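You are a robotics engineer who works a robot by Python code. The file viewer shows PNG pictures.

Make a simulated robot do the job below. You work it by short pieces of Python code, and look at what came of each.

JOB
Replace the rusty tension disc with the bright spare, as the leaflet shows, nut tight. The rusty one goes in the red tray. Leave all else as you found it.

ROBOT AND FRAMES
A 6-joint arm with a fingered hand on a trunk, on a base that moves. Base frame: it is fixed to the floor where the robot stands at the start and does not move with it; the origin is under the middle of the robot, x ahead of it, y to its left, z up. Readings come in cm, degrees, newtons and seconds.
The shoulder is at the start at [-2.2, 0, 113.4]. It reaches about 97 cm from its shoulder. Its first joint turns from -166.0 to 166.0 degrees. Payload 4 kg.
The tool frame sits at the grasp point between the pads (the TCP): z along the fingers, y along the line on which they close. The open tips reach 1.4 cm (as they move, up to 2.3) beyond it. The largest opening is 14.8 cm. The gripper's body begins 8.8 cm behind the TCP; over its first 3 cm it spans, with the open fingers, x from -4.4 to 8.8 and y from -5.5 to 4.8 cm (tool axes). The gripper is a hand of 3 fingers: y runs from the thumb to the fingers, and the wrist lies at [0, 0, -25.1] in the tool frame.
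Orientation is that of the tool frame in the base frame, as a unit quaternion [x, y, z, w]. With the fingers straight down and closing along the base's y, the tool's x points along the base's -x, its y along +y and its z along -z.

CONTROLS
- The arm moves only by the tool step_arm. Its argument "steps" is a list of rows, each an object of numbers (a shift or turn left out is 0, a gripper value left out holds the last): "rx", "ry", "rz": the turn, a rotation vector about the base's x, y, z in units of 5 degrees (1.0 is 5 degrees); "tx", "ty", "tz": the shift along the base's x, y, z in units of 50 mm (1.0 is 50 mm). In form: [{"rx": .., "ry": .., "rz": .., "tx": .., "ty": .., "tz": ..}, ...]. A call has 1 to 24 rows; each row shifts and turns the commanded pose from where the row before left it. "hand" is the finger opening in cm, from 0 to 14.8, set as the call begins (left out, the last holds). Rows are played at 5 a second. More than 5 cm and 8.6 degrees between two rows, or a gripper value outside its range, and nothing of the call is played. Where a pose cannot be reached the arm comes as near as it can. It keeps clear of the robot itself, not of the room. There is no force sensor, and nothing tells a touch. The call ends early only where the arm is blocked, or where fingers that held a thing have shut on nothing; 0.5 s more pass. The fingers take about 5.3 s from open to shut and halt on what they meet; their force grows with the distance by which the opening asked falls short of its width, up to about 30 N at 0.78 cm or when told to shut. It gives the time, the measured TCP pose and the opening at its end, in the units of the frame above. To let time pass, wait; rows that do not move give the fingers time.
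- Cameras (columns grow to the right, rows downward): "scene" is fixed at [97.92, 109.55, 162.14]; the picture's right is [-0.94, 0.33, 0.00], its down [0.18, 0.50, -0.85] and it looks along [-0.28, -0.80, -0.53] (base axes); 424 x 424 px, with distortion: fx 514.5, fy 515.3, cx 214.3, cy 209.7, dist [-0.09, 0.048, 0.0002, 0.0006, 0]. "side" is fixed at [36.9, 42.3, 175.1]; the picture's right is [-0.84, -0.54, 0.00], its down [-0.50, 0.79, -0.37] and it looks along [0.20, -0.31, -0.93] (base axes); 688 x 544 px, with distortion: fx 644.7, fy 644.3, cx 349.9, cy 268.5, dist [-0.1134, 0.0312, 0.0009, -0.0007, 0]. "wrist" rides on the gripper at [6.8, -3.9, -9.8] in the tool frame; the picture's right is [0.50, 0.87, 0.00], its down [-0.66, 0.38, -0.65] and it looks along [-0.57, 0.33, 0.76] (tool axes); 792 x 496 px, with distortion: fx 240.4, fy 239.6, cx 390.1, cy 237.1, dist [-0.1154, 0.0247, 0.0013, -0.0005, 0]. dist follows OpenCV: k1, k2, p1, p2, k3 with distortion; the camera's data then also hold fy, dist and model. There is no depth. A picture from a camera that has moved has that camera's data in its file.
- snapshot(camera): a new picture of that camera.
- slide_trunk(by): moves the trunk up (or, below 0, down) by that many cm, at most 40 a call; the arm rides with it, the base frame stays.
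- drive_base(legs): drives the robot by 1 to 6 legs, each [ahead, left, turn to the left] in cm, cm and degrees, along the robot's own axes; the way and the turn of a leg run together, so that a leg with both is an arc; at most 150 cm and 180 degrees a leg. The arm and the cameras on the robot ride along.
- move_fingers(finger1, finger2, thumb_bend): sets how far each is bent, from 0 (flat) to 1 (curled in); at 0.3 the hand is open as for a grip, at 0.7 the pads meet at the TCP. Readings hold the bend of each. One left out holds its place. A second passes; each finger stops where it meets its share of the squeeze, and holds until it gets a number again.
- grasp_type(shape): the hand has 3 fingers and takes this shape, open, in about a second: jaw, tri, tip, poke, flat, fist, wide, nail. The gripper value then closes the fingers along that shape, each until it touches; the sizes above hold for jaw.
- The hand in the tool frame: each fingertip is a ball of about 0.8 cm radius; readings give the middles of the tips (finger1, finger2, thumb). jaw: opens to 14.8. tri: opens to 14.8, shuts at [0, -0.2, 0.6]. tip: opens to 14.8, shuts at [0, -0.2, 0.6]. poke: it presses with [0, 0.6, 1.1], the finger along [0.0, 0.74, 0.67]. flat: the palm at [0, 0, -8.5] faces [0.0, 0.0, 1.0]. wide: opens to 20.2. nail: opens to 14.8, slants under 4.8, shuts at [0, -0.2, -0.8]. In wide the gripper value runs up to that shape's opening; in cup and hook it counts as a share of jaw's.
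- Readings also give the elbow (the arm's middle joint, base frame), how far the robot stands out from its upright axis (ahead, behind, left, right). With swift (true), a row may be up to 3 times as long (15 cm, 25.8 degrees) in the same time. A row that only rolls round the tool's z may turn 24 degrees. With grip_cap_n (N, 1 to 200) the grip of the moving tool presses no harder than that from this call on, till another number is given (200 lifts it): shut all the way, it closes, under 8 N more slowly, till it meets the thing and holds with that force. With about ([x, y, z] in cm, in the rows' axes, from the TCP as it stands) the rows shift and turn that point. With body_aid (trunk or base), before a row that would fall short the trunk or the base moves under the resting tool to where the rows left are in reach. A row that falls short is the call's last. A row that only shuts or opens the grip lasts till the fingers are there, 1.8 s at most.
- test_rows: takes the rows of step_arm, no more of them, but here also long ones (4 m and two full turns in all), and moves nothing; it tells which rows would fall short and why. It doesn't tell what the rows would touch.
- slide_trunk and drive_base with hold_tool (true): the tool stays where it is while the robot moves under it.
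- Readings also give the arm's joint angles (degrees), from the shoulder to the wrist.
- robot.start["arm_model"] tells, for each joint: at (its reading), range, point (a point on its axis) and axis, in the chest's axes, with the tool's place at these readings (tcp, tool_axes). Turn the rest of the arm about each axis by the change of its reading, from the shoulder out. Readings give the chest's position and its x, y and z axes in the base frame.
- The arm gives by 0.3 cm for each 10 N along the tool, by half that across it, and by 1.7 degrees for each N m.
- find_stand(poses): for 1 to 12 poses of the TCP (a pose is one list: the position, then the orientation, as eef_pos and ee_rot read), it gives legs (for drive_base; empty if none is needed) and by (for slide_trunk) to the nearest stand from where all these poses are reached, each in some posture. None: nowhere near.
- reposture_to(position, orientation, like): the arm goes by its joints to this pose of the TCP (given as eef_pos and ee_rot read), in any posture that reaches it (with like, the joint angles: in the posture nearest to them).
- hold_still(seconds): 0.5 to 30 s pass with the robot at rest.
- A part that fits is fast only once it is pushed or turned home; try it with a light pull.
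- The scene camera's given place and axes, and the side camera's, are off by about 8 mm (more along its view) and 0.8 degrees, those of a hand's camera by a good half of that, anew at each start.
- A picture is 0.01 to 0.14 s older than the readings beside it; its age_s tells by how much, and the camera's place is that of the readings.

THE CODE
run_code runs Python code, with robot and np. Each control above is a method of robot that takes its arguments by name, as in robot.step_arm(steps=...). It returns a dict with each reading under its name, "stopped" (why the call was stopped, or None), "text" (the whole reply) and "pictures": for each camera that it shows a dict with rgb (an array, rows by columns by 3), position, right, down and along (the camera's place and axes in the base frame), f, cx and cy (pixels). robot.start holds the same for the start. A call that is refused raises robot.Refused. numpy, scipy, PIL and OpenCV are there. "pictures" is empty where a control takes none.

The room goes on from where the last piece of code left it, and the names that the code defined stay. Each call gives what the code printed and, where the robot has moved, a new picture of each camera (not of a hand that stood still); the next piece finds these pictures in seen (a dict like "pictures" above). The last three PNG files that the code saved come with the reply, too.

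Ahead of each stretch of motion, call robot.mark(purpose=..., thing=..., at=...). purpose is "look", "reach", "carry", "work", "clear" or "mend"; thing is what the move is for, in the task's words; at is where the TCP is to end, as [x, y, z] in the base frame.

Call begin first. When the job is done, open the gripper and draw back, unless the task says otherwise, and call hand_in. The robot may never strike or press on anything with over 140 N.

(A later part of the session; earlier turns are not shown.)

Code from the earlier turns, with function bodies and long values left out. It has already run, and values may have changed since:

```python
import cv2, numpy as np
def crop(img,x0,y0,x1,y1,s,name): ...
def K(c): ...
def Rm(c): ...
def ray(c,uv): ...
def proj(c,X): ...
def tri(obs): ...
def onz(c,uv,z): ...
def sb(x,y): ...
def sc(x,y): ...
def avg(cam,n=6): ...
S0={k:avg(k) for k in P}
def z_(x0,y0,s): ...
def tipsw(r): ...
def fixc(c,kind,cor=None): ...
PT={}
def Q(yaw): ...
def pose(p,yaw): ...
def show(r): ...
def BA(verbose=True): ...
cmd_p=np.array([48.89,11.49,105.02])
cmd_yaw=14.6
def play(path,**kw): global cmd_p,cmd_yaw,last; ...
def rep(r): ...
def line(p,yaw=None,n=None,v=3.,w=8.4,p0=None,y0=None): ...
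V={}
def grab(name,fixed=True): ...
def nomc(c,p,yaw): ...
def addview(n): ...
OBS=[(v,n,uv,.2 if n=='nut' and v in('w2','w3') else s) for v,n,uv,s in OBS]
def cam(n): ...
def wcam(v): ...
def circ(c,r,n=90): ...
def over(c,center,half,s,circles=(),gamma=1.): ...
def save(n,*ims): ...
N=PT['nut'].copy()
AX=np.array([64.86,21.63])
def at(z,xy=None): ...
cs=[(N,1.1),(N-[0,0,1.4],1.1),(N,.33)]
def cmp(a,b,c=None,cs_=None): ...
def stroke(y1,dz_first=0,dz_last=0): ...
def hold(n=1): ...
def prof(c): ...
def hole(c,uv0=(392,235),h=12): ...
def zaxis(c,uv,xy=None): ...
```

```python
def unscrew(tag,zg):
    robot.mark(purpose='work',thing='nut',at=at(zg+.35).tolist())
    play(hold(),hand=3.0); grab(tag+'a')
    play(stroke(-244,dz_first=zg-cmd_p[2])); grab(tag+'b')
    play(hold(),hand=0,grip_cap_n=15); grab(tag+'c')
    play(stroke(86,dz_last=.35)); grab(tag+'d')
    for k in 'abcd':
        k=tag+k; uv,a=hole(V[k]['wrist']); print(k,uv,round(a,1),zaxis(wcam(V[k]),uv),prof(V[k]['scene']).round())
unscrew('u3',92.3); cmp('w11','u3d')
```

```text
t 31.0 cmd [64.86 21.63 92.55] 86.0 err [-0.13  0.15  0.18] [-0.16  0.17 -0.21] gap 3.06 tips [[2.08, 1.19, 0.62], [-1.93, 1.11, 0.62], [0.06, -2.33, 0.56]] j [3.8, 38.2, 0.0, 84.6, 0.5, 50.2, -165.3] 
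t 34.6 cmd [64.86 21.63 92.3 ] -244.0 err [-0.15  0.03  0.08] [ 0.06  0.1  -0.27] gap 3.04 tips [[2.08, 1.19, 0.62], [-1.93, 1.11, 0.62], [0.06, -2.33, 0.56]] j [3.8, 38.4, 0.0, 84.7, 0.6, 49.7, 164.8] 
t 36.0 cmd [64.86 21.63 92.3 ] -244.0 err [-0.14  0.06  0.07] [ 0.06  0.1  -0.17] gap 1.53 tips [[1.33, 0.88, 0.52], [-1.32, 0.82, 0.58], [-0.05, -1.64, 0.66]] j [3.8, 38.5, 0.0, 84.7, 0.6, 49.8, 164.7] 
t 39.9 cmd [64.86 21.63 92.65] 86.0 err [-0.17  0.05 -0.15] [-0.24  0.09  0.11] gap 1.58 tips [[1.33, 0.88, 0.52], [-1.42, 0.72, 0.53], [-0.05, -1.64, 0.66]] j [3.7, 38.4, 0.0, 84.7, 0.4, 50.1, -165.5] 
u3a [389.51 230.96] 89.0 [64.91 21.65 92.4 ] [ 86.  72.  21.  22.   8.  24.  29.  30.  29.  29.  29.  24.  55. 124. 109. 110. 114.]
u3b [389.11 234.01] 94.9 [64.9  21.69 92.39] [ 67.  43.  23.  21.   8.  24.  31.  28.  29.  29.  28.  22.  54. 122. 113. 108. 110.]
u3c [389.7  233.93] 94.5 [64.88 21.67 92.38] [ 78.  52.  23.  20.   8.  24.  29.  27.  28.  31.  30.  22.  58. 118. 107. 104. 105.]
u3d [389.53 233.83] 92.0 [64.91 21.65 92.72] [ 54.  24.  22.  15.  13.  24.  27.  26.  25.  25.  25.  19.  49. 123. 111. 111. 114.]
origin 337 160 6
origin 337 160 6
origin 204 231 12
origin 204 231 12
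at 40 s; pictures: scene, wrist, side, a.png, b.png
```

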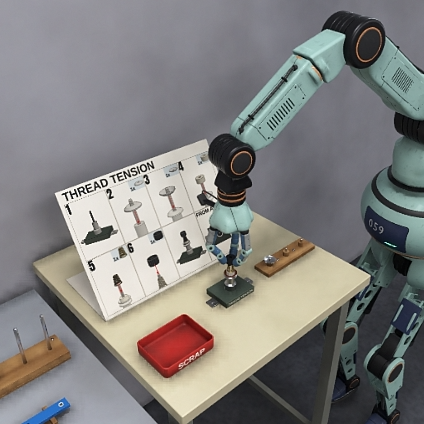

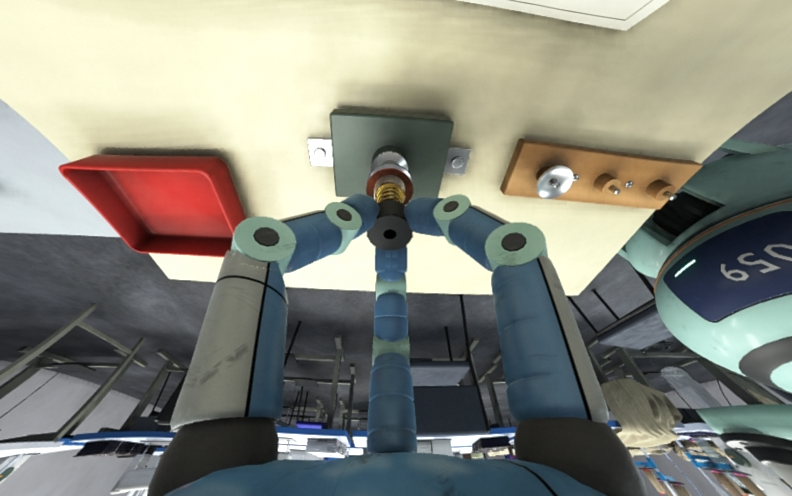

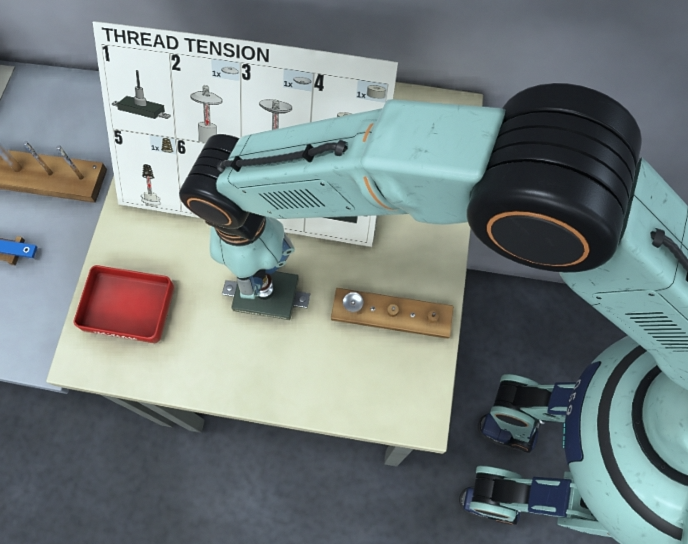

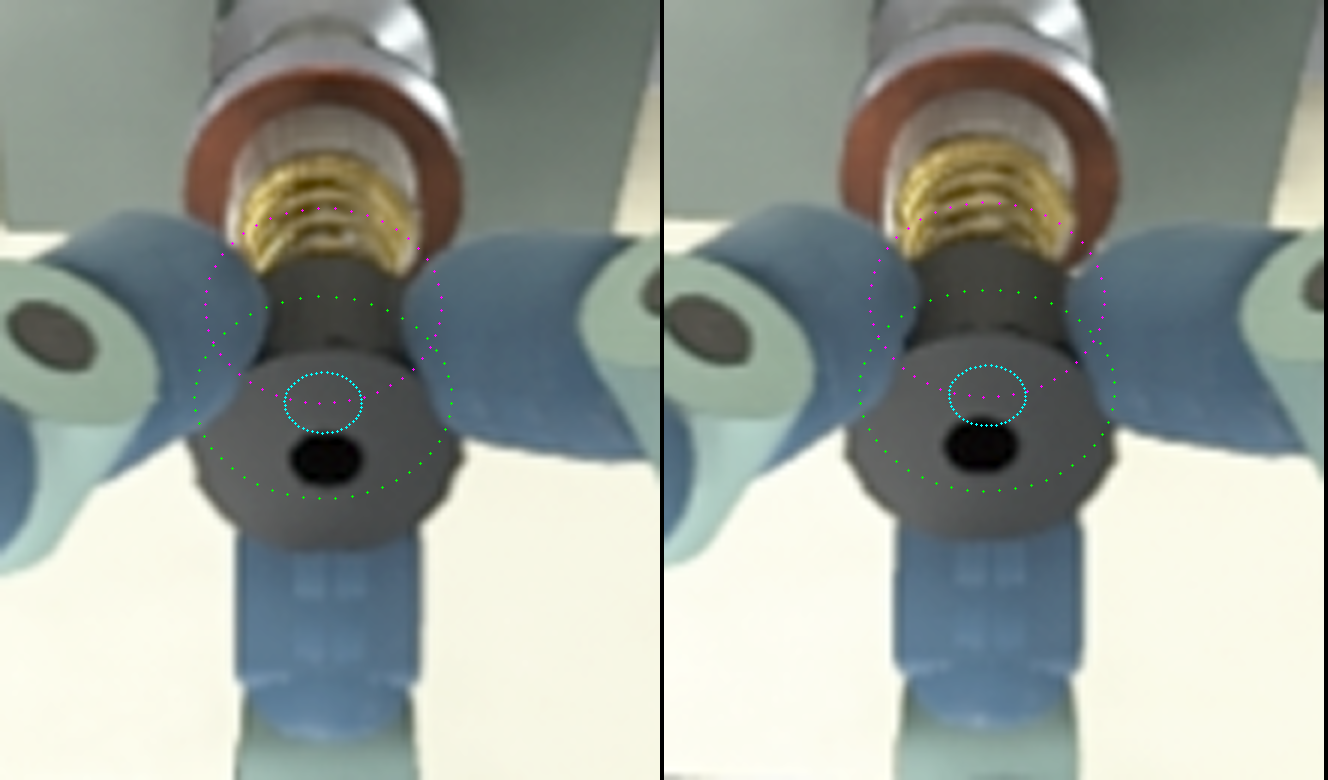

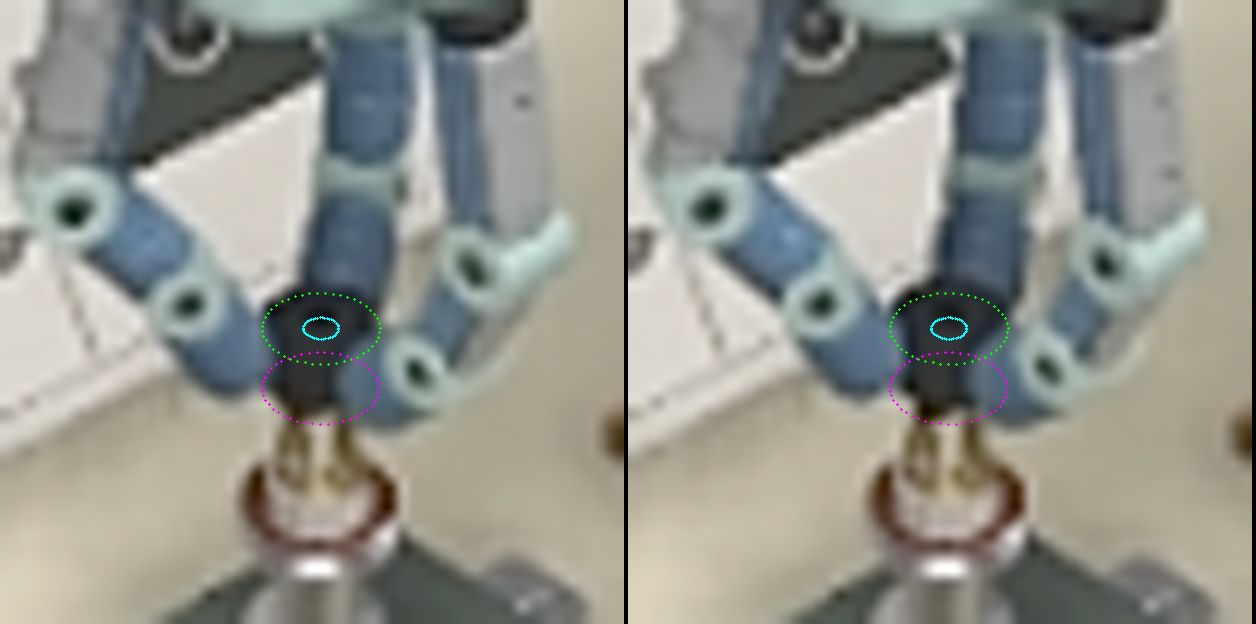

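```python
unscrew('u4',92.35); cmp('u3d','u4d')
```

```text
t 40.8 cmd [64.86 21.63 92.65] 86.0 err [0.01 0.13 0.16] [-0.24  0.09 -0.13] gap 3.0 tips [[2.04, 1.27, 0.61], [-1.96, 1.07, 0.63], [0.07, -2.31, 0.56]] j [3.7, 38.2, 0.0, 84.5, 0.3, 50.2, -165.2] 
t 44.5 cmd [64.86 21.63 92.35] -244.0 err [-0.13 -0.05  0.04] [ 0.1  -0.06 -0.27] gap 3.03 tips [[2.04, 1.27, 0.61], [-1.96, 1.07, 0.63], [0.07, -2.31, 0.56]] j [3.9, 38.3, 0.0, 85.0, 0.8, 49.5, 164.5] 
t 45.6 cmd [64.86 21.63 92.35] -244.0 err [-0.11 -0.02  0.01] [ 0.06  0.1  -0.17] gap 1.94 tips [[1.31, 0.74, 0.66], [-1.4, 0.9, 0.44], [0.0, -1.81, 0.55]] j [3.9, 38.4, 0.0, 84.9, 0.8, 49.5, 164.3] 
t 49.3 cmd [64.86 21.63 92.7 ] 86.0 err [-0.1   0.19 -0.14] [0.01 0.32 0.11] gap 1.84 tips [[1.19, 0.77, 0.54], [-1.41, 0.75, 0.46], [0.01, -1.73, 0.56]] j [3.8, 38.4, 0.0, 84.6, 0.7, 50.2, -165.6] 
u4a [391.51 231.29] 90.7 [64.82 21.61 92.52] [ 57.  25.  27.  18.  13.  27.  29.  27.  28.  28.  27.  21.  55. 120. 107. 114. 116.]
u4b [388.34 235.06] 93.3 [64.92 21.72 92.52] [ 70.  27.  28.  18.  13.  28.  31.  26.  26.  27.  25.  19.  63. 117. 111. 110. 111.]
u4c [389.05 235.3 ] 95.7 [64.9  21.69 92.54] [ 82.  27.  25.  17.  13.  27.  28.  25.  23.  28.  25.  17.  63. 117. 108. 106. 106.]
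u4d [389.31 234.86] 92.1 [64.92 21.66 92.85] [ 48.  25.  27.  10.  16.  29.  30.  28.  28.  27.  25.  24.  64. 134. 120. 113. 117.]
origin 337 160 6
origin 337 160 6
origin 204 231 12
origin 204 231 12
at 49 s; pictures: scene, wrist, side, a.png, b.png
```

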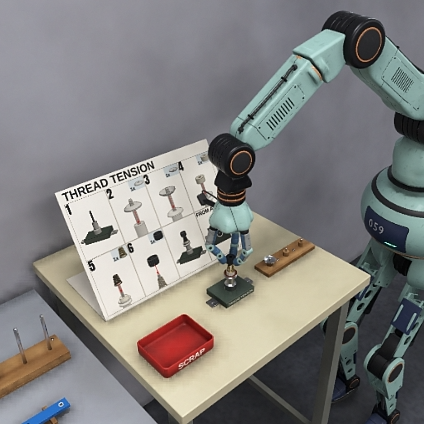

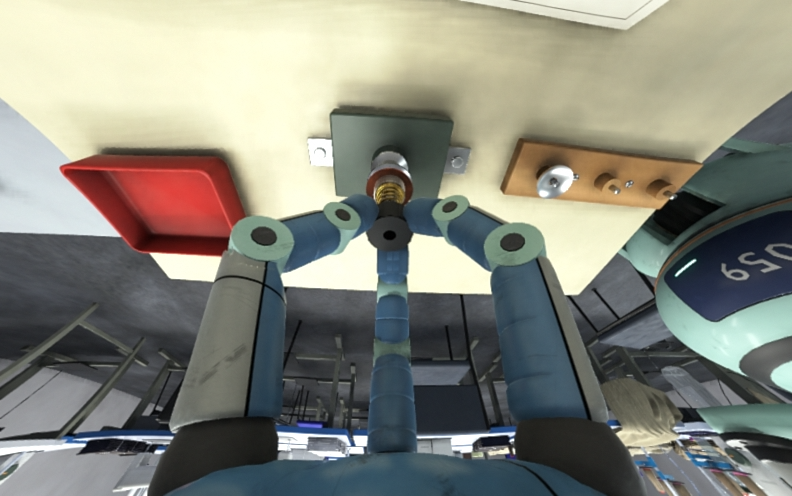

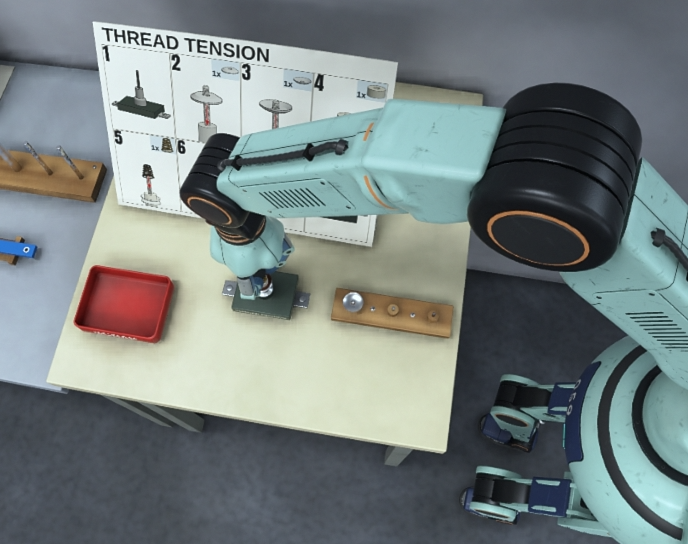

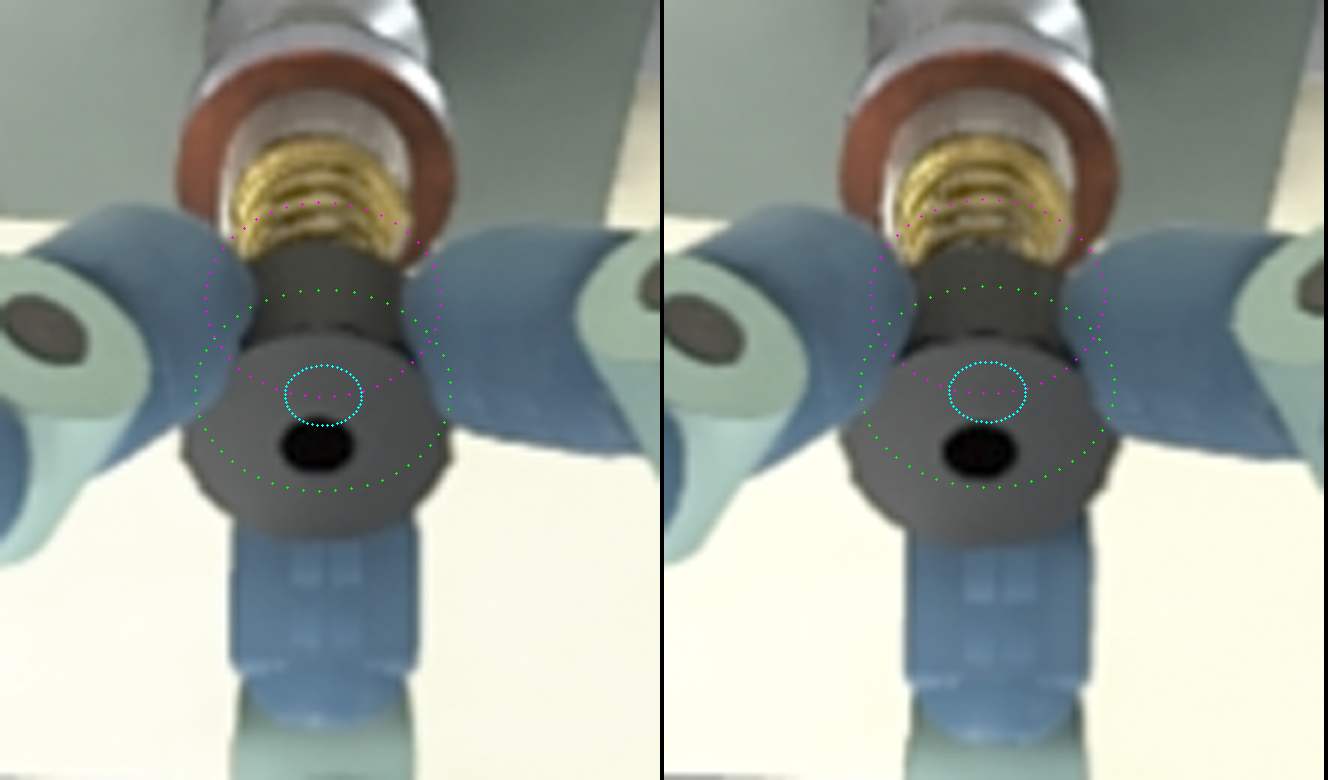

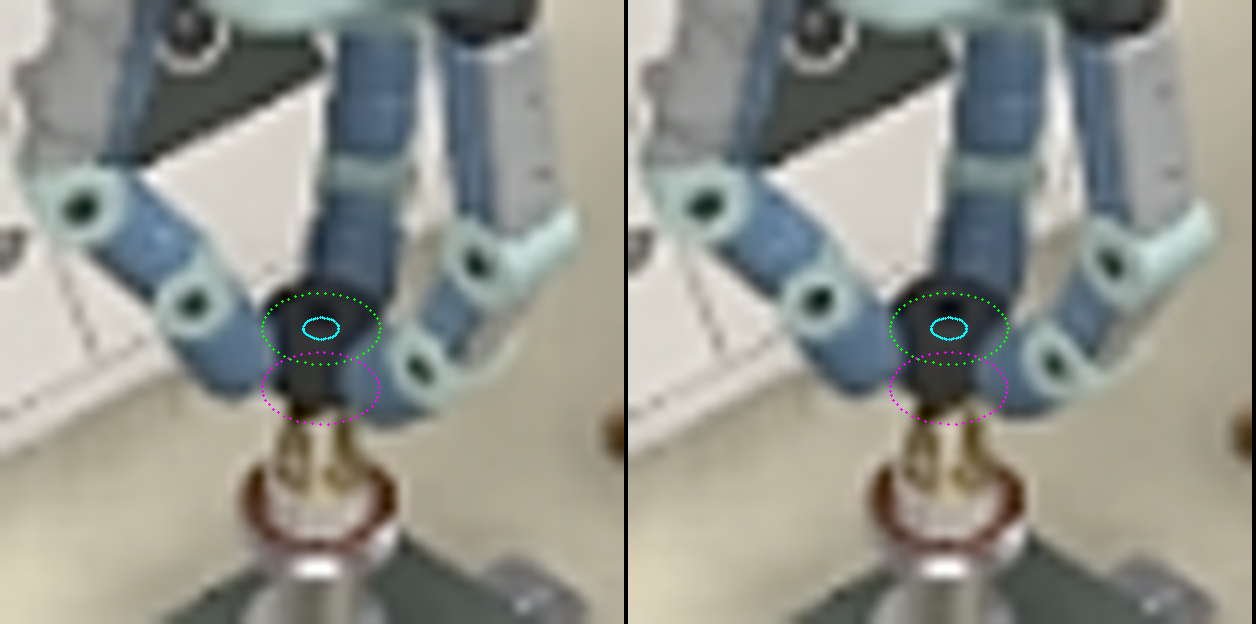

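```python
unscrew('u5',92.5); cmp('u4d','u5d')
```

```text
t 50.6 cmd [64.86 21.63 92.7 ] 86.0 err [-0.05  0.08  0.02] [ 0.01  0.16 -0.13] gap 3.11 tips [[2.0, 1.26, 0.47], [-1.9, 1.21, 0.46], [-0.02, -2.33, 0.61]] j [3.8, 38.2, 0.0, 84.4, 0.6, 50.4, -165.4] 
t 54.2 cmd [64.86 21.63 92.5 ] -244.0 err [-0.13  0.09  0.07] [ 0.38  0.17 -0.17] gap 3.18 tips [[2.0, 1.26, 0.47], [-1.98, 1.18, 0.49], [-0.02, -2.33, 0.61]] j [3.9, 38.3, 0.0, 84.7, 1.0, 50.0, 164.2] 
t 55.9 cmd [64.86 21.63 92.5 ] -244.0 err [-0.01  0.1  -0.03] [0.28 0.23 0.09] gap 2.01 tips [[1.3, 0.72, 0.53], [-1.42, 0.81, 0.58], [0.05, -1.81, 0.52]] j [3.9, 38.4, 0.0, 84.6, 0.9, 50.1, 164.1] 
t 59.5 cmd [64.86 21.63 92.85] 86.0 err [ 0.11  0.1  -0.05] [0.01 0.16 0.11] gap 1.91 tips [[1.21, 0.82, 0.5], [-1.42, 0.81, 0.58], [-0.07, -1.69, 0.42]] j [3.8, 38.2, 0.0, 84.3, 0.7, 50.6, -165.8] 
u5a [390.98 232.1 ] 89.3 [64.84 21.62 92.64] [ 64.  29.  29.  12.  17.  33.  32.  29.  29.  29.  25.  26.  66. 134. 121. 116. 119.]
u5b [389.15 233.75] 94.2 [64.9  21.69 92.57] [ 70.  28.  27.  13.  18.  31.  30.  26.  25.  26.  24.  23.  65. 131. 120. 115. 116.]
u5c [389.77 234.53] 93.9 [64.88 21.66 92.63] [ 69.  27.  27.  12.  17.  31.  29.  27.  30.  30.  25.  25.  67. 126. 115. 105. 109.]
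u5d [389.79 235.42] 88.9 [64.9  21.65 93.04] [ 24.  22.   4.  24.  31.  28.  26.  25.  25.  19.  72.  64.  71. 138. 125. 116. 120.]
origin 337 160 6
origin 337 160 6
origin 204 231 12
origin 204 231 12
at 59 s; pictures: scene, wrist, side, a.png, b.png
```

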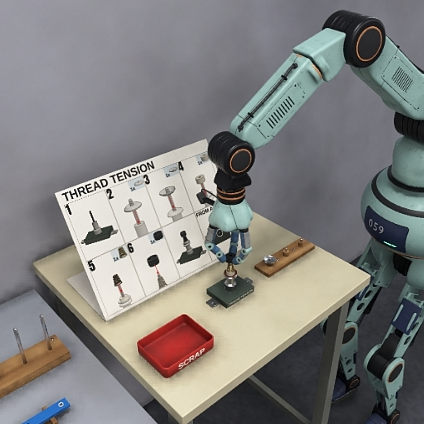

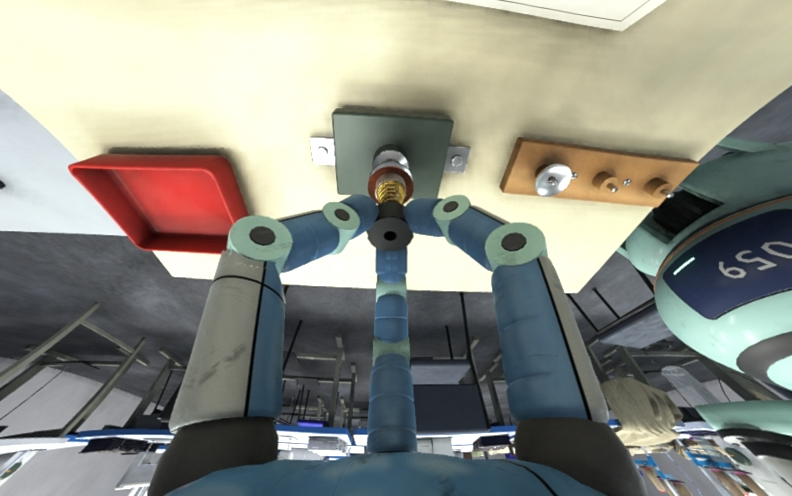

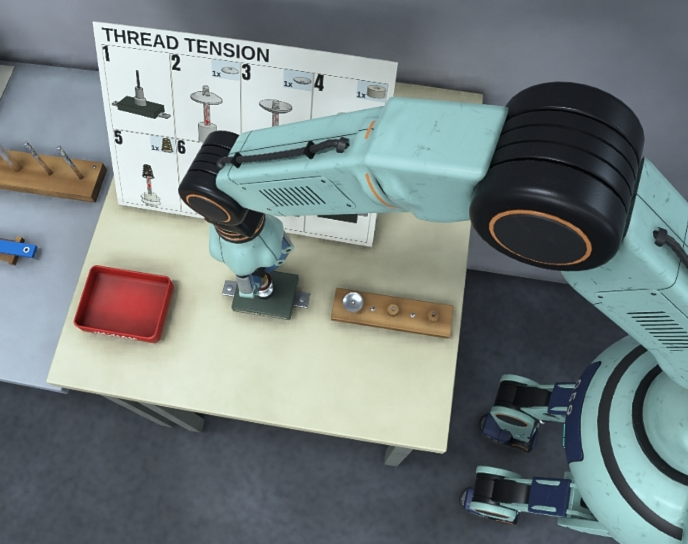

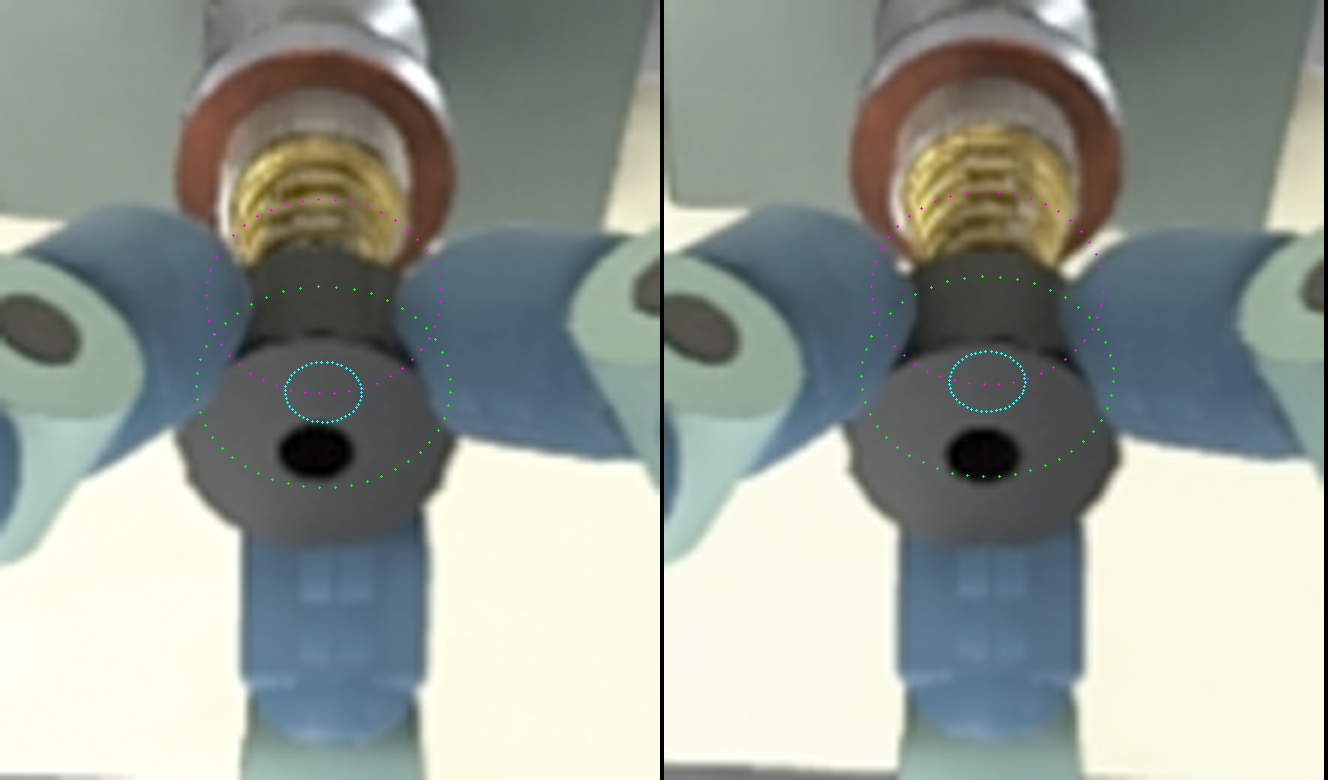

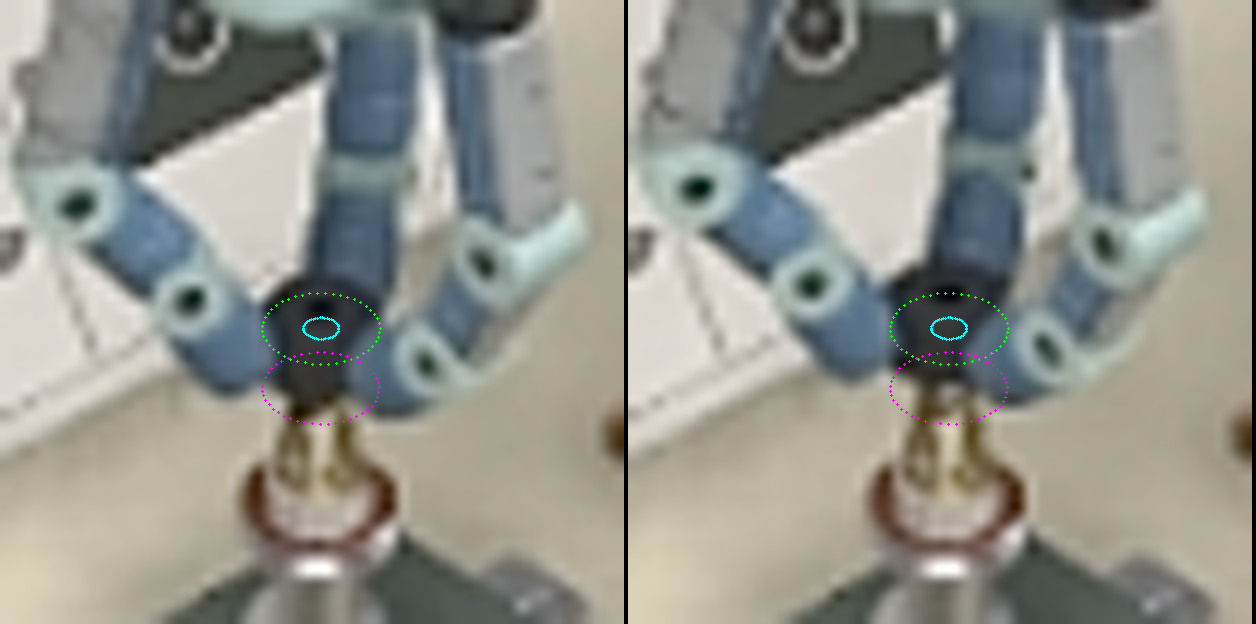

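```python
crop(V['w8']['wrist']['rgb'],300,95,485,210,7,'a.png');crop(V['w8']['wrist']['rgb'],495,120,735,220,6,'b.png');crop(V['w4']['wrist']['rgb'],300,75,480,215,7,'c.png')
```

```text
at 59 s; pictures: a.png, b.png, c.png
```

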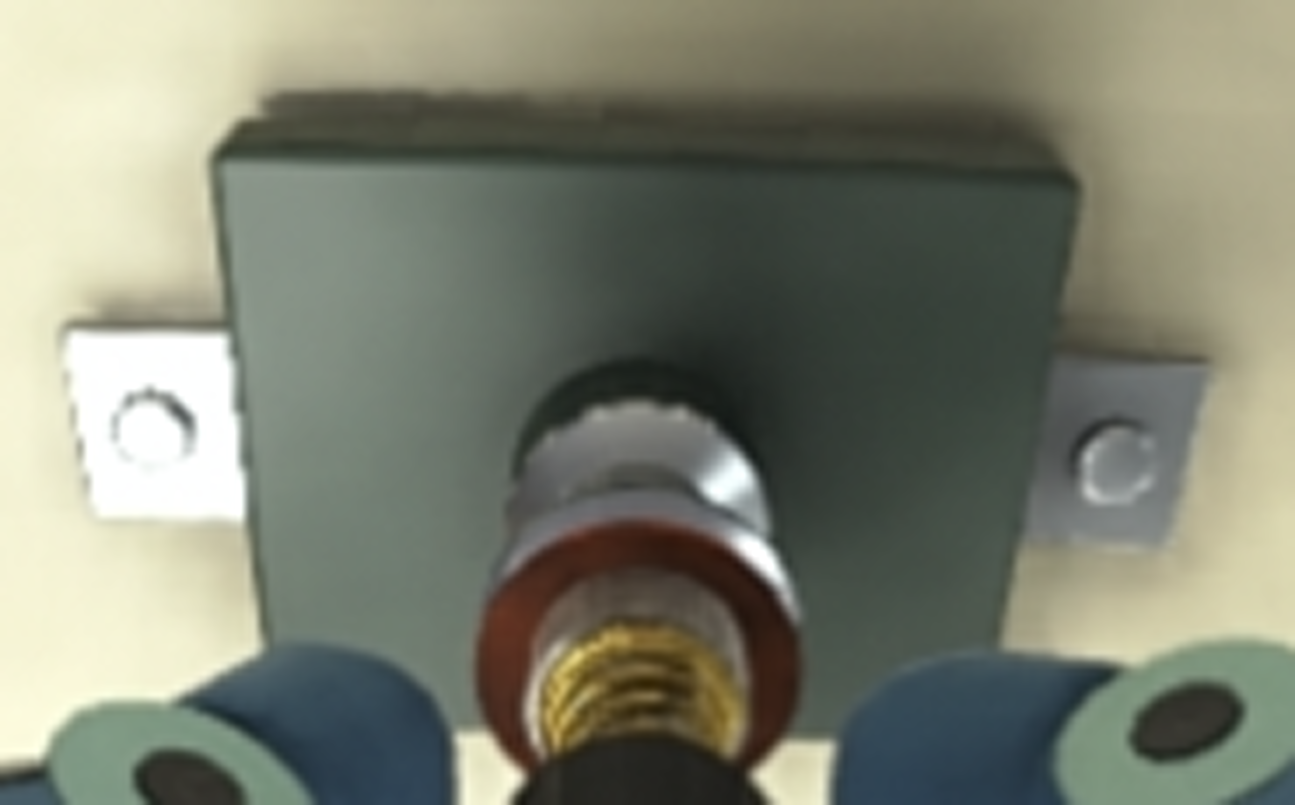

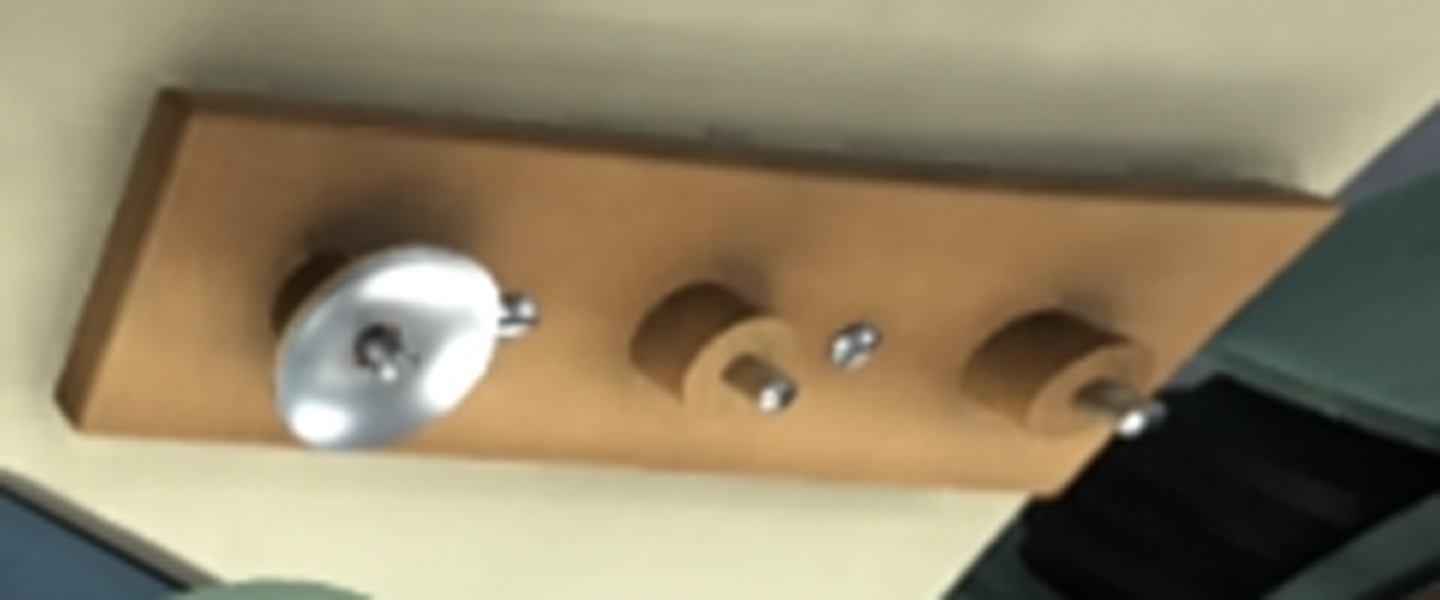

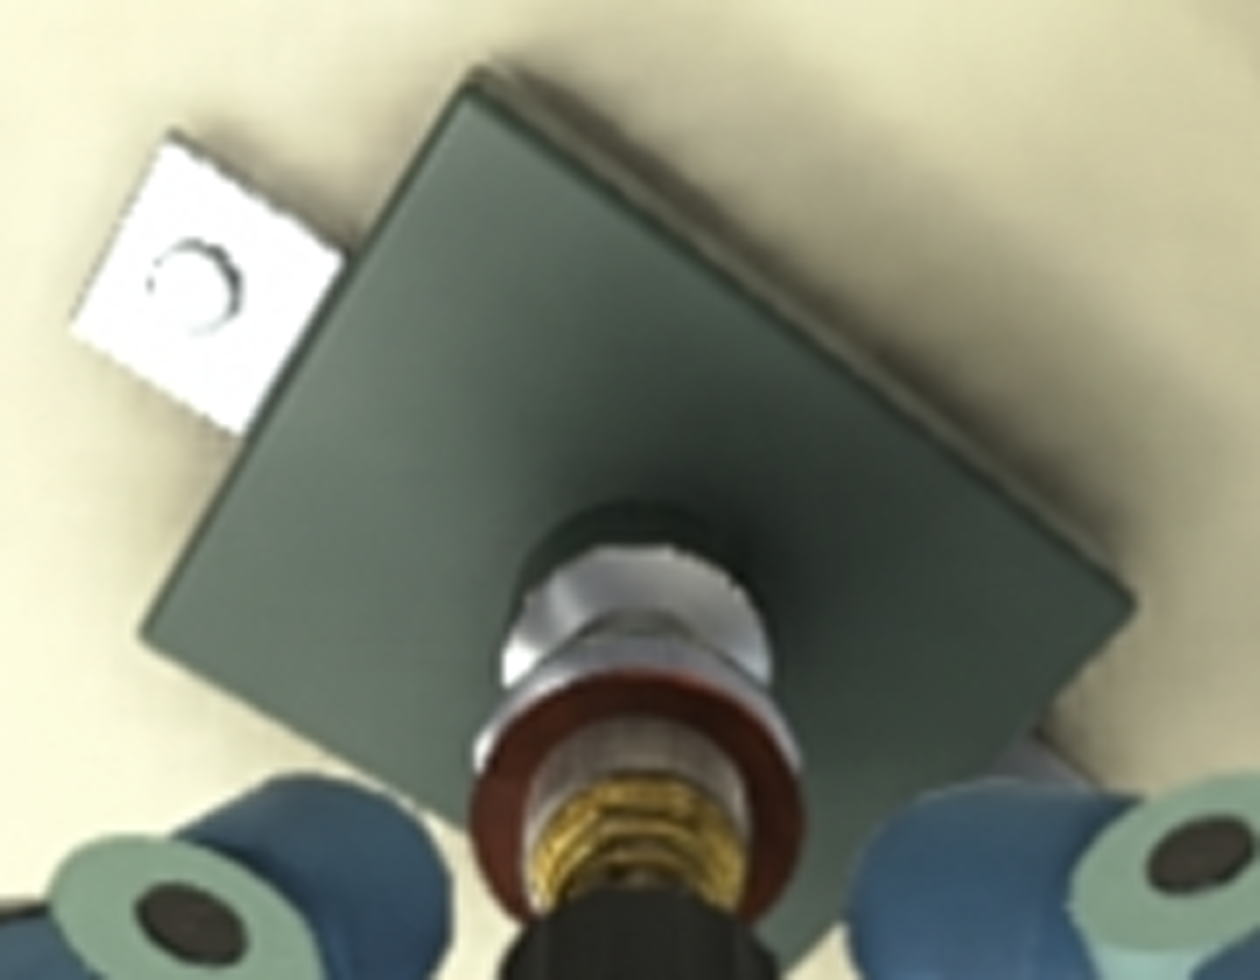

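```python
addview('w4');addview('w8')
A=z_(300,95,7);B=z_(495,120,6);C=z_(300,75,7)
for k,uv in {'gc2':A(210,156),'gc4':A(1083,182),'b1':A(153,432),'b2':A(1115,464),'rc2':B(190,109),'rc1':B(79,433),'rc3':B(1050,496),'p1':B(388,364),'p2':B(775,392),'p3':B(1138,416),'s1':B(514,316),'s2':B(853,346)}.items(): OBS.append(('w8',k,uv,.4))
for k,uv in {'gc1':C(135,638),'gc2':C(471,82),'gc4':C(1139,607),'b1':C(193,290)}.items(): OBS.append(('w4',k,uv,.4))
OBS.append(('w4','nut',tuple(hole(V['w4']['wrist'])[0]),.2))
E=BA()
for n in ('w2','w8'):
    cs2=[]
    for p in ('p2','p3'): cs2+=[(PT[p]-[0,0,.75],.9),(PT[p]-[0,0,2.0],.9),(PT[p],.25)]
    cs2+=[(PT['p1']-[0,0,.25],1.5)]
    save('a.png' if n=='w2' else 'b.png',over(cam(n),PT['p2'],(90,35) if n=='w8' else (70,45),8,cs2))
```

```text
cost 68.55757054092993 213
side [-0.   -0.39 -0.04  0.34 -0.19 -0.2 ] [0.26 0.27 0.16 0.17 0.16 0.12]
scene [-0.58 -0.48  1.45 -0.28  0.59 -0.35] [0.36 0.39 0.3  0.18 0.17 0.11]
wrist [-0.11 -0.23  0.61 -0.15 -0.37  0.45] [0.04 0.08 0.07 0.08 0.09 0.11]
L1 [ 99.56   8.09 108.48] [0.14 0.12 0.11]
L2 [ 60.8   -7.44 108.47] [0.09 0.08 0.11]
L3 [55.21  6.43 82.46] [0.05 0.05 0.13]
L4 [94.04 21.91 82.45] [0.13 0.1  0.13]
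T1 [30.02 27.43 81.77] [0.08 0.07 0.13]
T2 [84.97 50.67 81.8 ] [0.11 0.13 0.13]
T3 [108.7   -6.5   81.79] [0.24 0.25 0.13]
T4 [ 53.98 -29.28  81.79] [0.16 0.21 0.14]
b1 [70.11 23.88 82.4 ] [0.05 0.05 0.13]
b2 [59.61 19.45 82.42] [0.04 0.04 0.13]
gc1 [67.63 26.5  83.43] [0.05 0.05 0.12]
gc2 [70.25 20.18 83.42] [0.05 0.05 0.13]
gc3 [59.46 23.03 83.42] [0.04 0.05 0.12]
gc4 [62.09 16.78 83.43] [0.04 0.04 0.12]
nut [64.85 21.65 92.11] [0.03 0.04 0.11]
p1 [52.49 16.5  84.98] [0.04 0.04 0.12]
p2 [46.93 14.11 85.03] [0.04 0.04 0.12]
p3 [41.41 11.79 85.03] [0.04 0.05 0.12]
rc1 [54.21 19.81 83.01] [0.04 0.04 0.12]
rc2 [56.07 15.34 83.  ] [0.04 0.04 0.12]
rc3 [37.8  12.88 83.01] [0.05 0.05 0.12]
s1 [49.67 15.26 83.2 ] [0.04 0.04 0.12]
s2 [44.15 12.96 83.2 ] [0.04 0.05 0.12]
res side rc3 [-0.2   0.88]
res w3 T1 [-1.65  0.16]
res w1 p1 [0.68 1.24]
res w8 gc2 [ 0.32 -0.92]
{'w0': array([ 0.01,  0.01,  0.  ,  0.04, -0.06,  0.02]), 'w1': array([-0.01, -0.03,  0.01, -0.02,  0.04,  0.03]), 'w2': array([ 0.02,  0.07, -0.08, -0.01, -0.02,  0.08]), 'w3': array([-0.  ,  0.03,  0.  ,  0.03,  0.02, -0.13]), 'w4': array([-0.01, -0.03,  0.06,  0.03, -0.01, -0.01]), 'w8': array([-0.  , -0.05, -0.01, -0.1 ,  0.01,  0.01])}
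origin 208 130 8
origin 533 149 8
at 59 s; pictures: a.png, b.png
```

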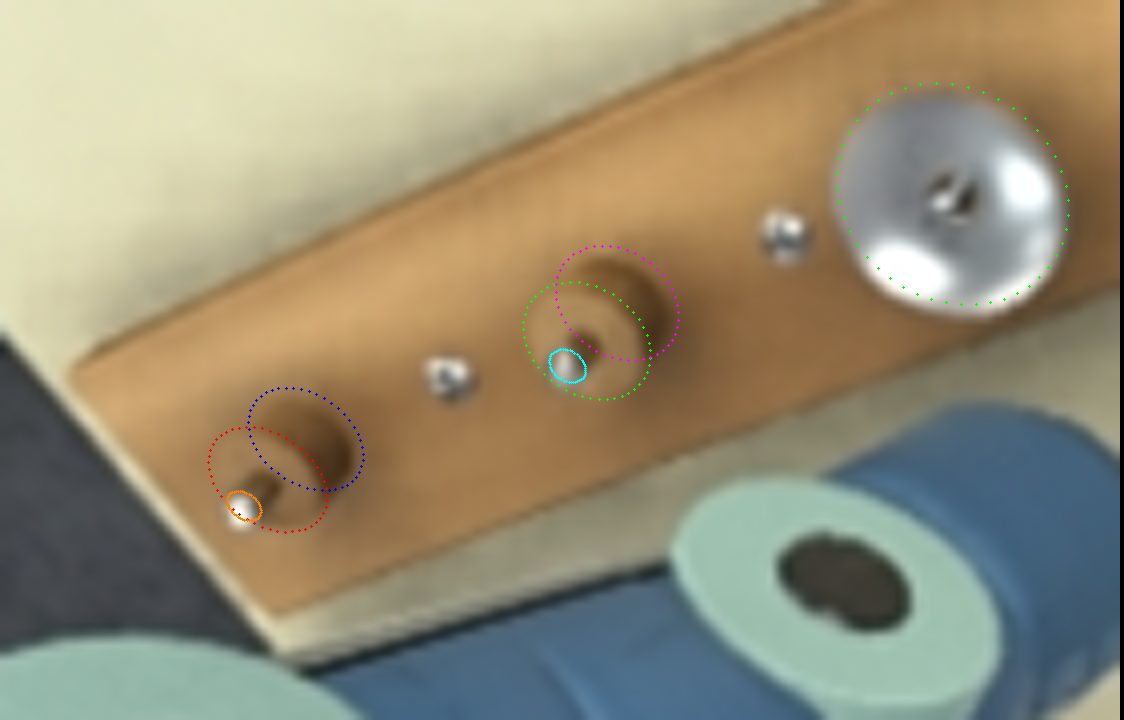

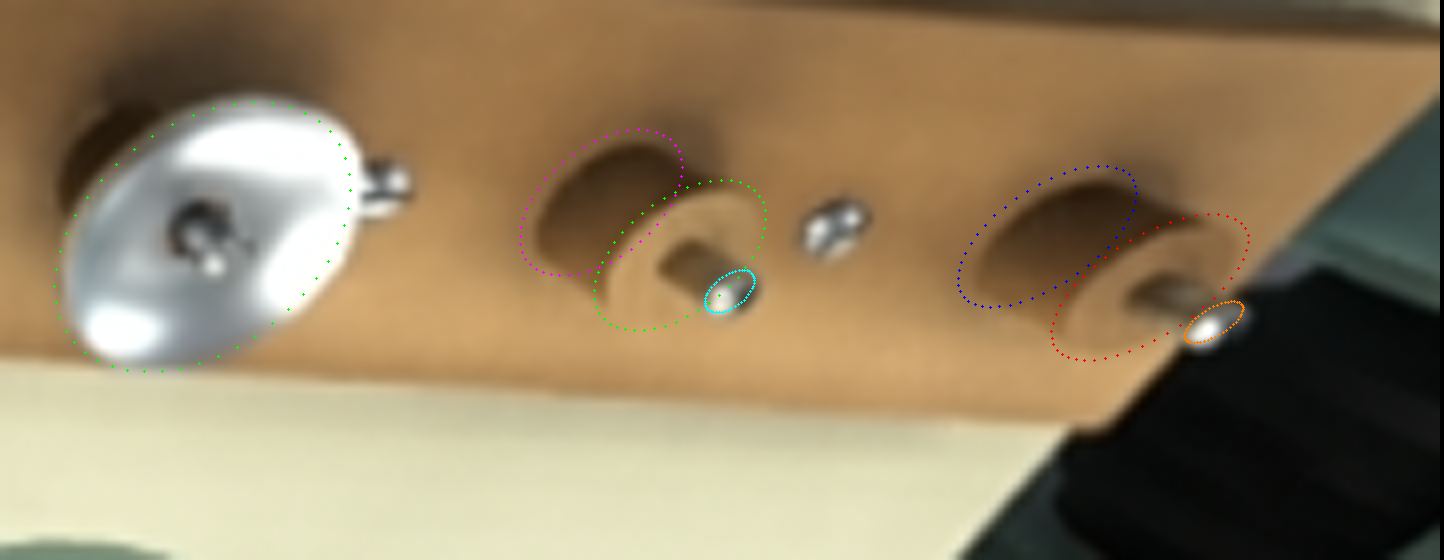

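```python
from scipy.interpolate import PchipInterpolator
def via(ps,yaw=None,v=2.2,v0=.8,v1=.6):
    """smooth path through waypoints, slow at both ends"""
    ps=np.vstack([cmd_p]+[np.array(p,float) for p in ps]); s=np.r_[0,np.cumsum(np.linalg.norm(np.diff(ps,axis=0),axis=1))]
    f=PchipInterpolator(s,ps); L=s[-1]; yaw=cmd_yaw if yaw is None else yaw
    for n in range(1,25):
        st=np.array([min(v,v0*1.45**i,v1*1.45**(n-1-i)) for i in range(n)])
        if st.sum()>=L and abs(yaw-cmd_yaw)*st.max()/st.sum()<8.4: break
    t=np.cumsum(st)/st.sum()
    return [(f(a*L),cmd_yaw+(yaw-cmd_yaw)*a) for a in t]
NS=np.array([56.0,29.3])
robot.mark(purpose='carry',thing='nut',at=at(83.25,NS).tolist())
play(via([at(94.3),[62.2,23.9,95],at(87.5,NS+[.3,-.3]),at(83.25,NS)])); grab('n1')
c=wcam(V['n1']); cs=[(at(81.8,NS),1.1),(at(83.2,NS),1.1)]
save('a.png',over(c,(392,225),(55,55),6,cs,.7),over(fixc(V['n1']['scene'],'scene'),at(83,NS),26,12,cs,.7))
save('b.png',over(fixc(V['n1']['side'],'side'),at(89),20,16,[],.8),over(fixc(V['n1']['scene'],'scene'),at(89),20,16,[],.8))
```

```text
t 62.4 cmd [56.   29.3  83.25] 86.0 err [-0.06  0.    0.23] [ 0.17  0.16 -0.3 ] gap 1.89 tips [[1.26, 0.69, 0.64], [-1.27, 0.89, 0.46], [-0.07, -1.69, 0.42]] j [-6.3, 40.6, 0.0, 100.4, -1.2, 32.1, -154.0] 
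origin 337 170 6
origin 252 274 12
origin 240 257 16
origin 210 248 16
at 62 s; pictures: scene, wrist, side, a.png, b.png
```

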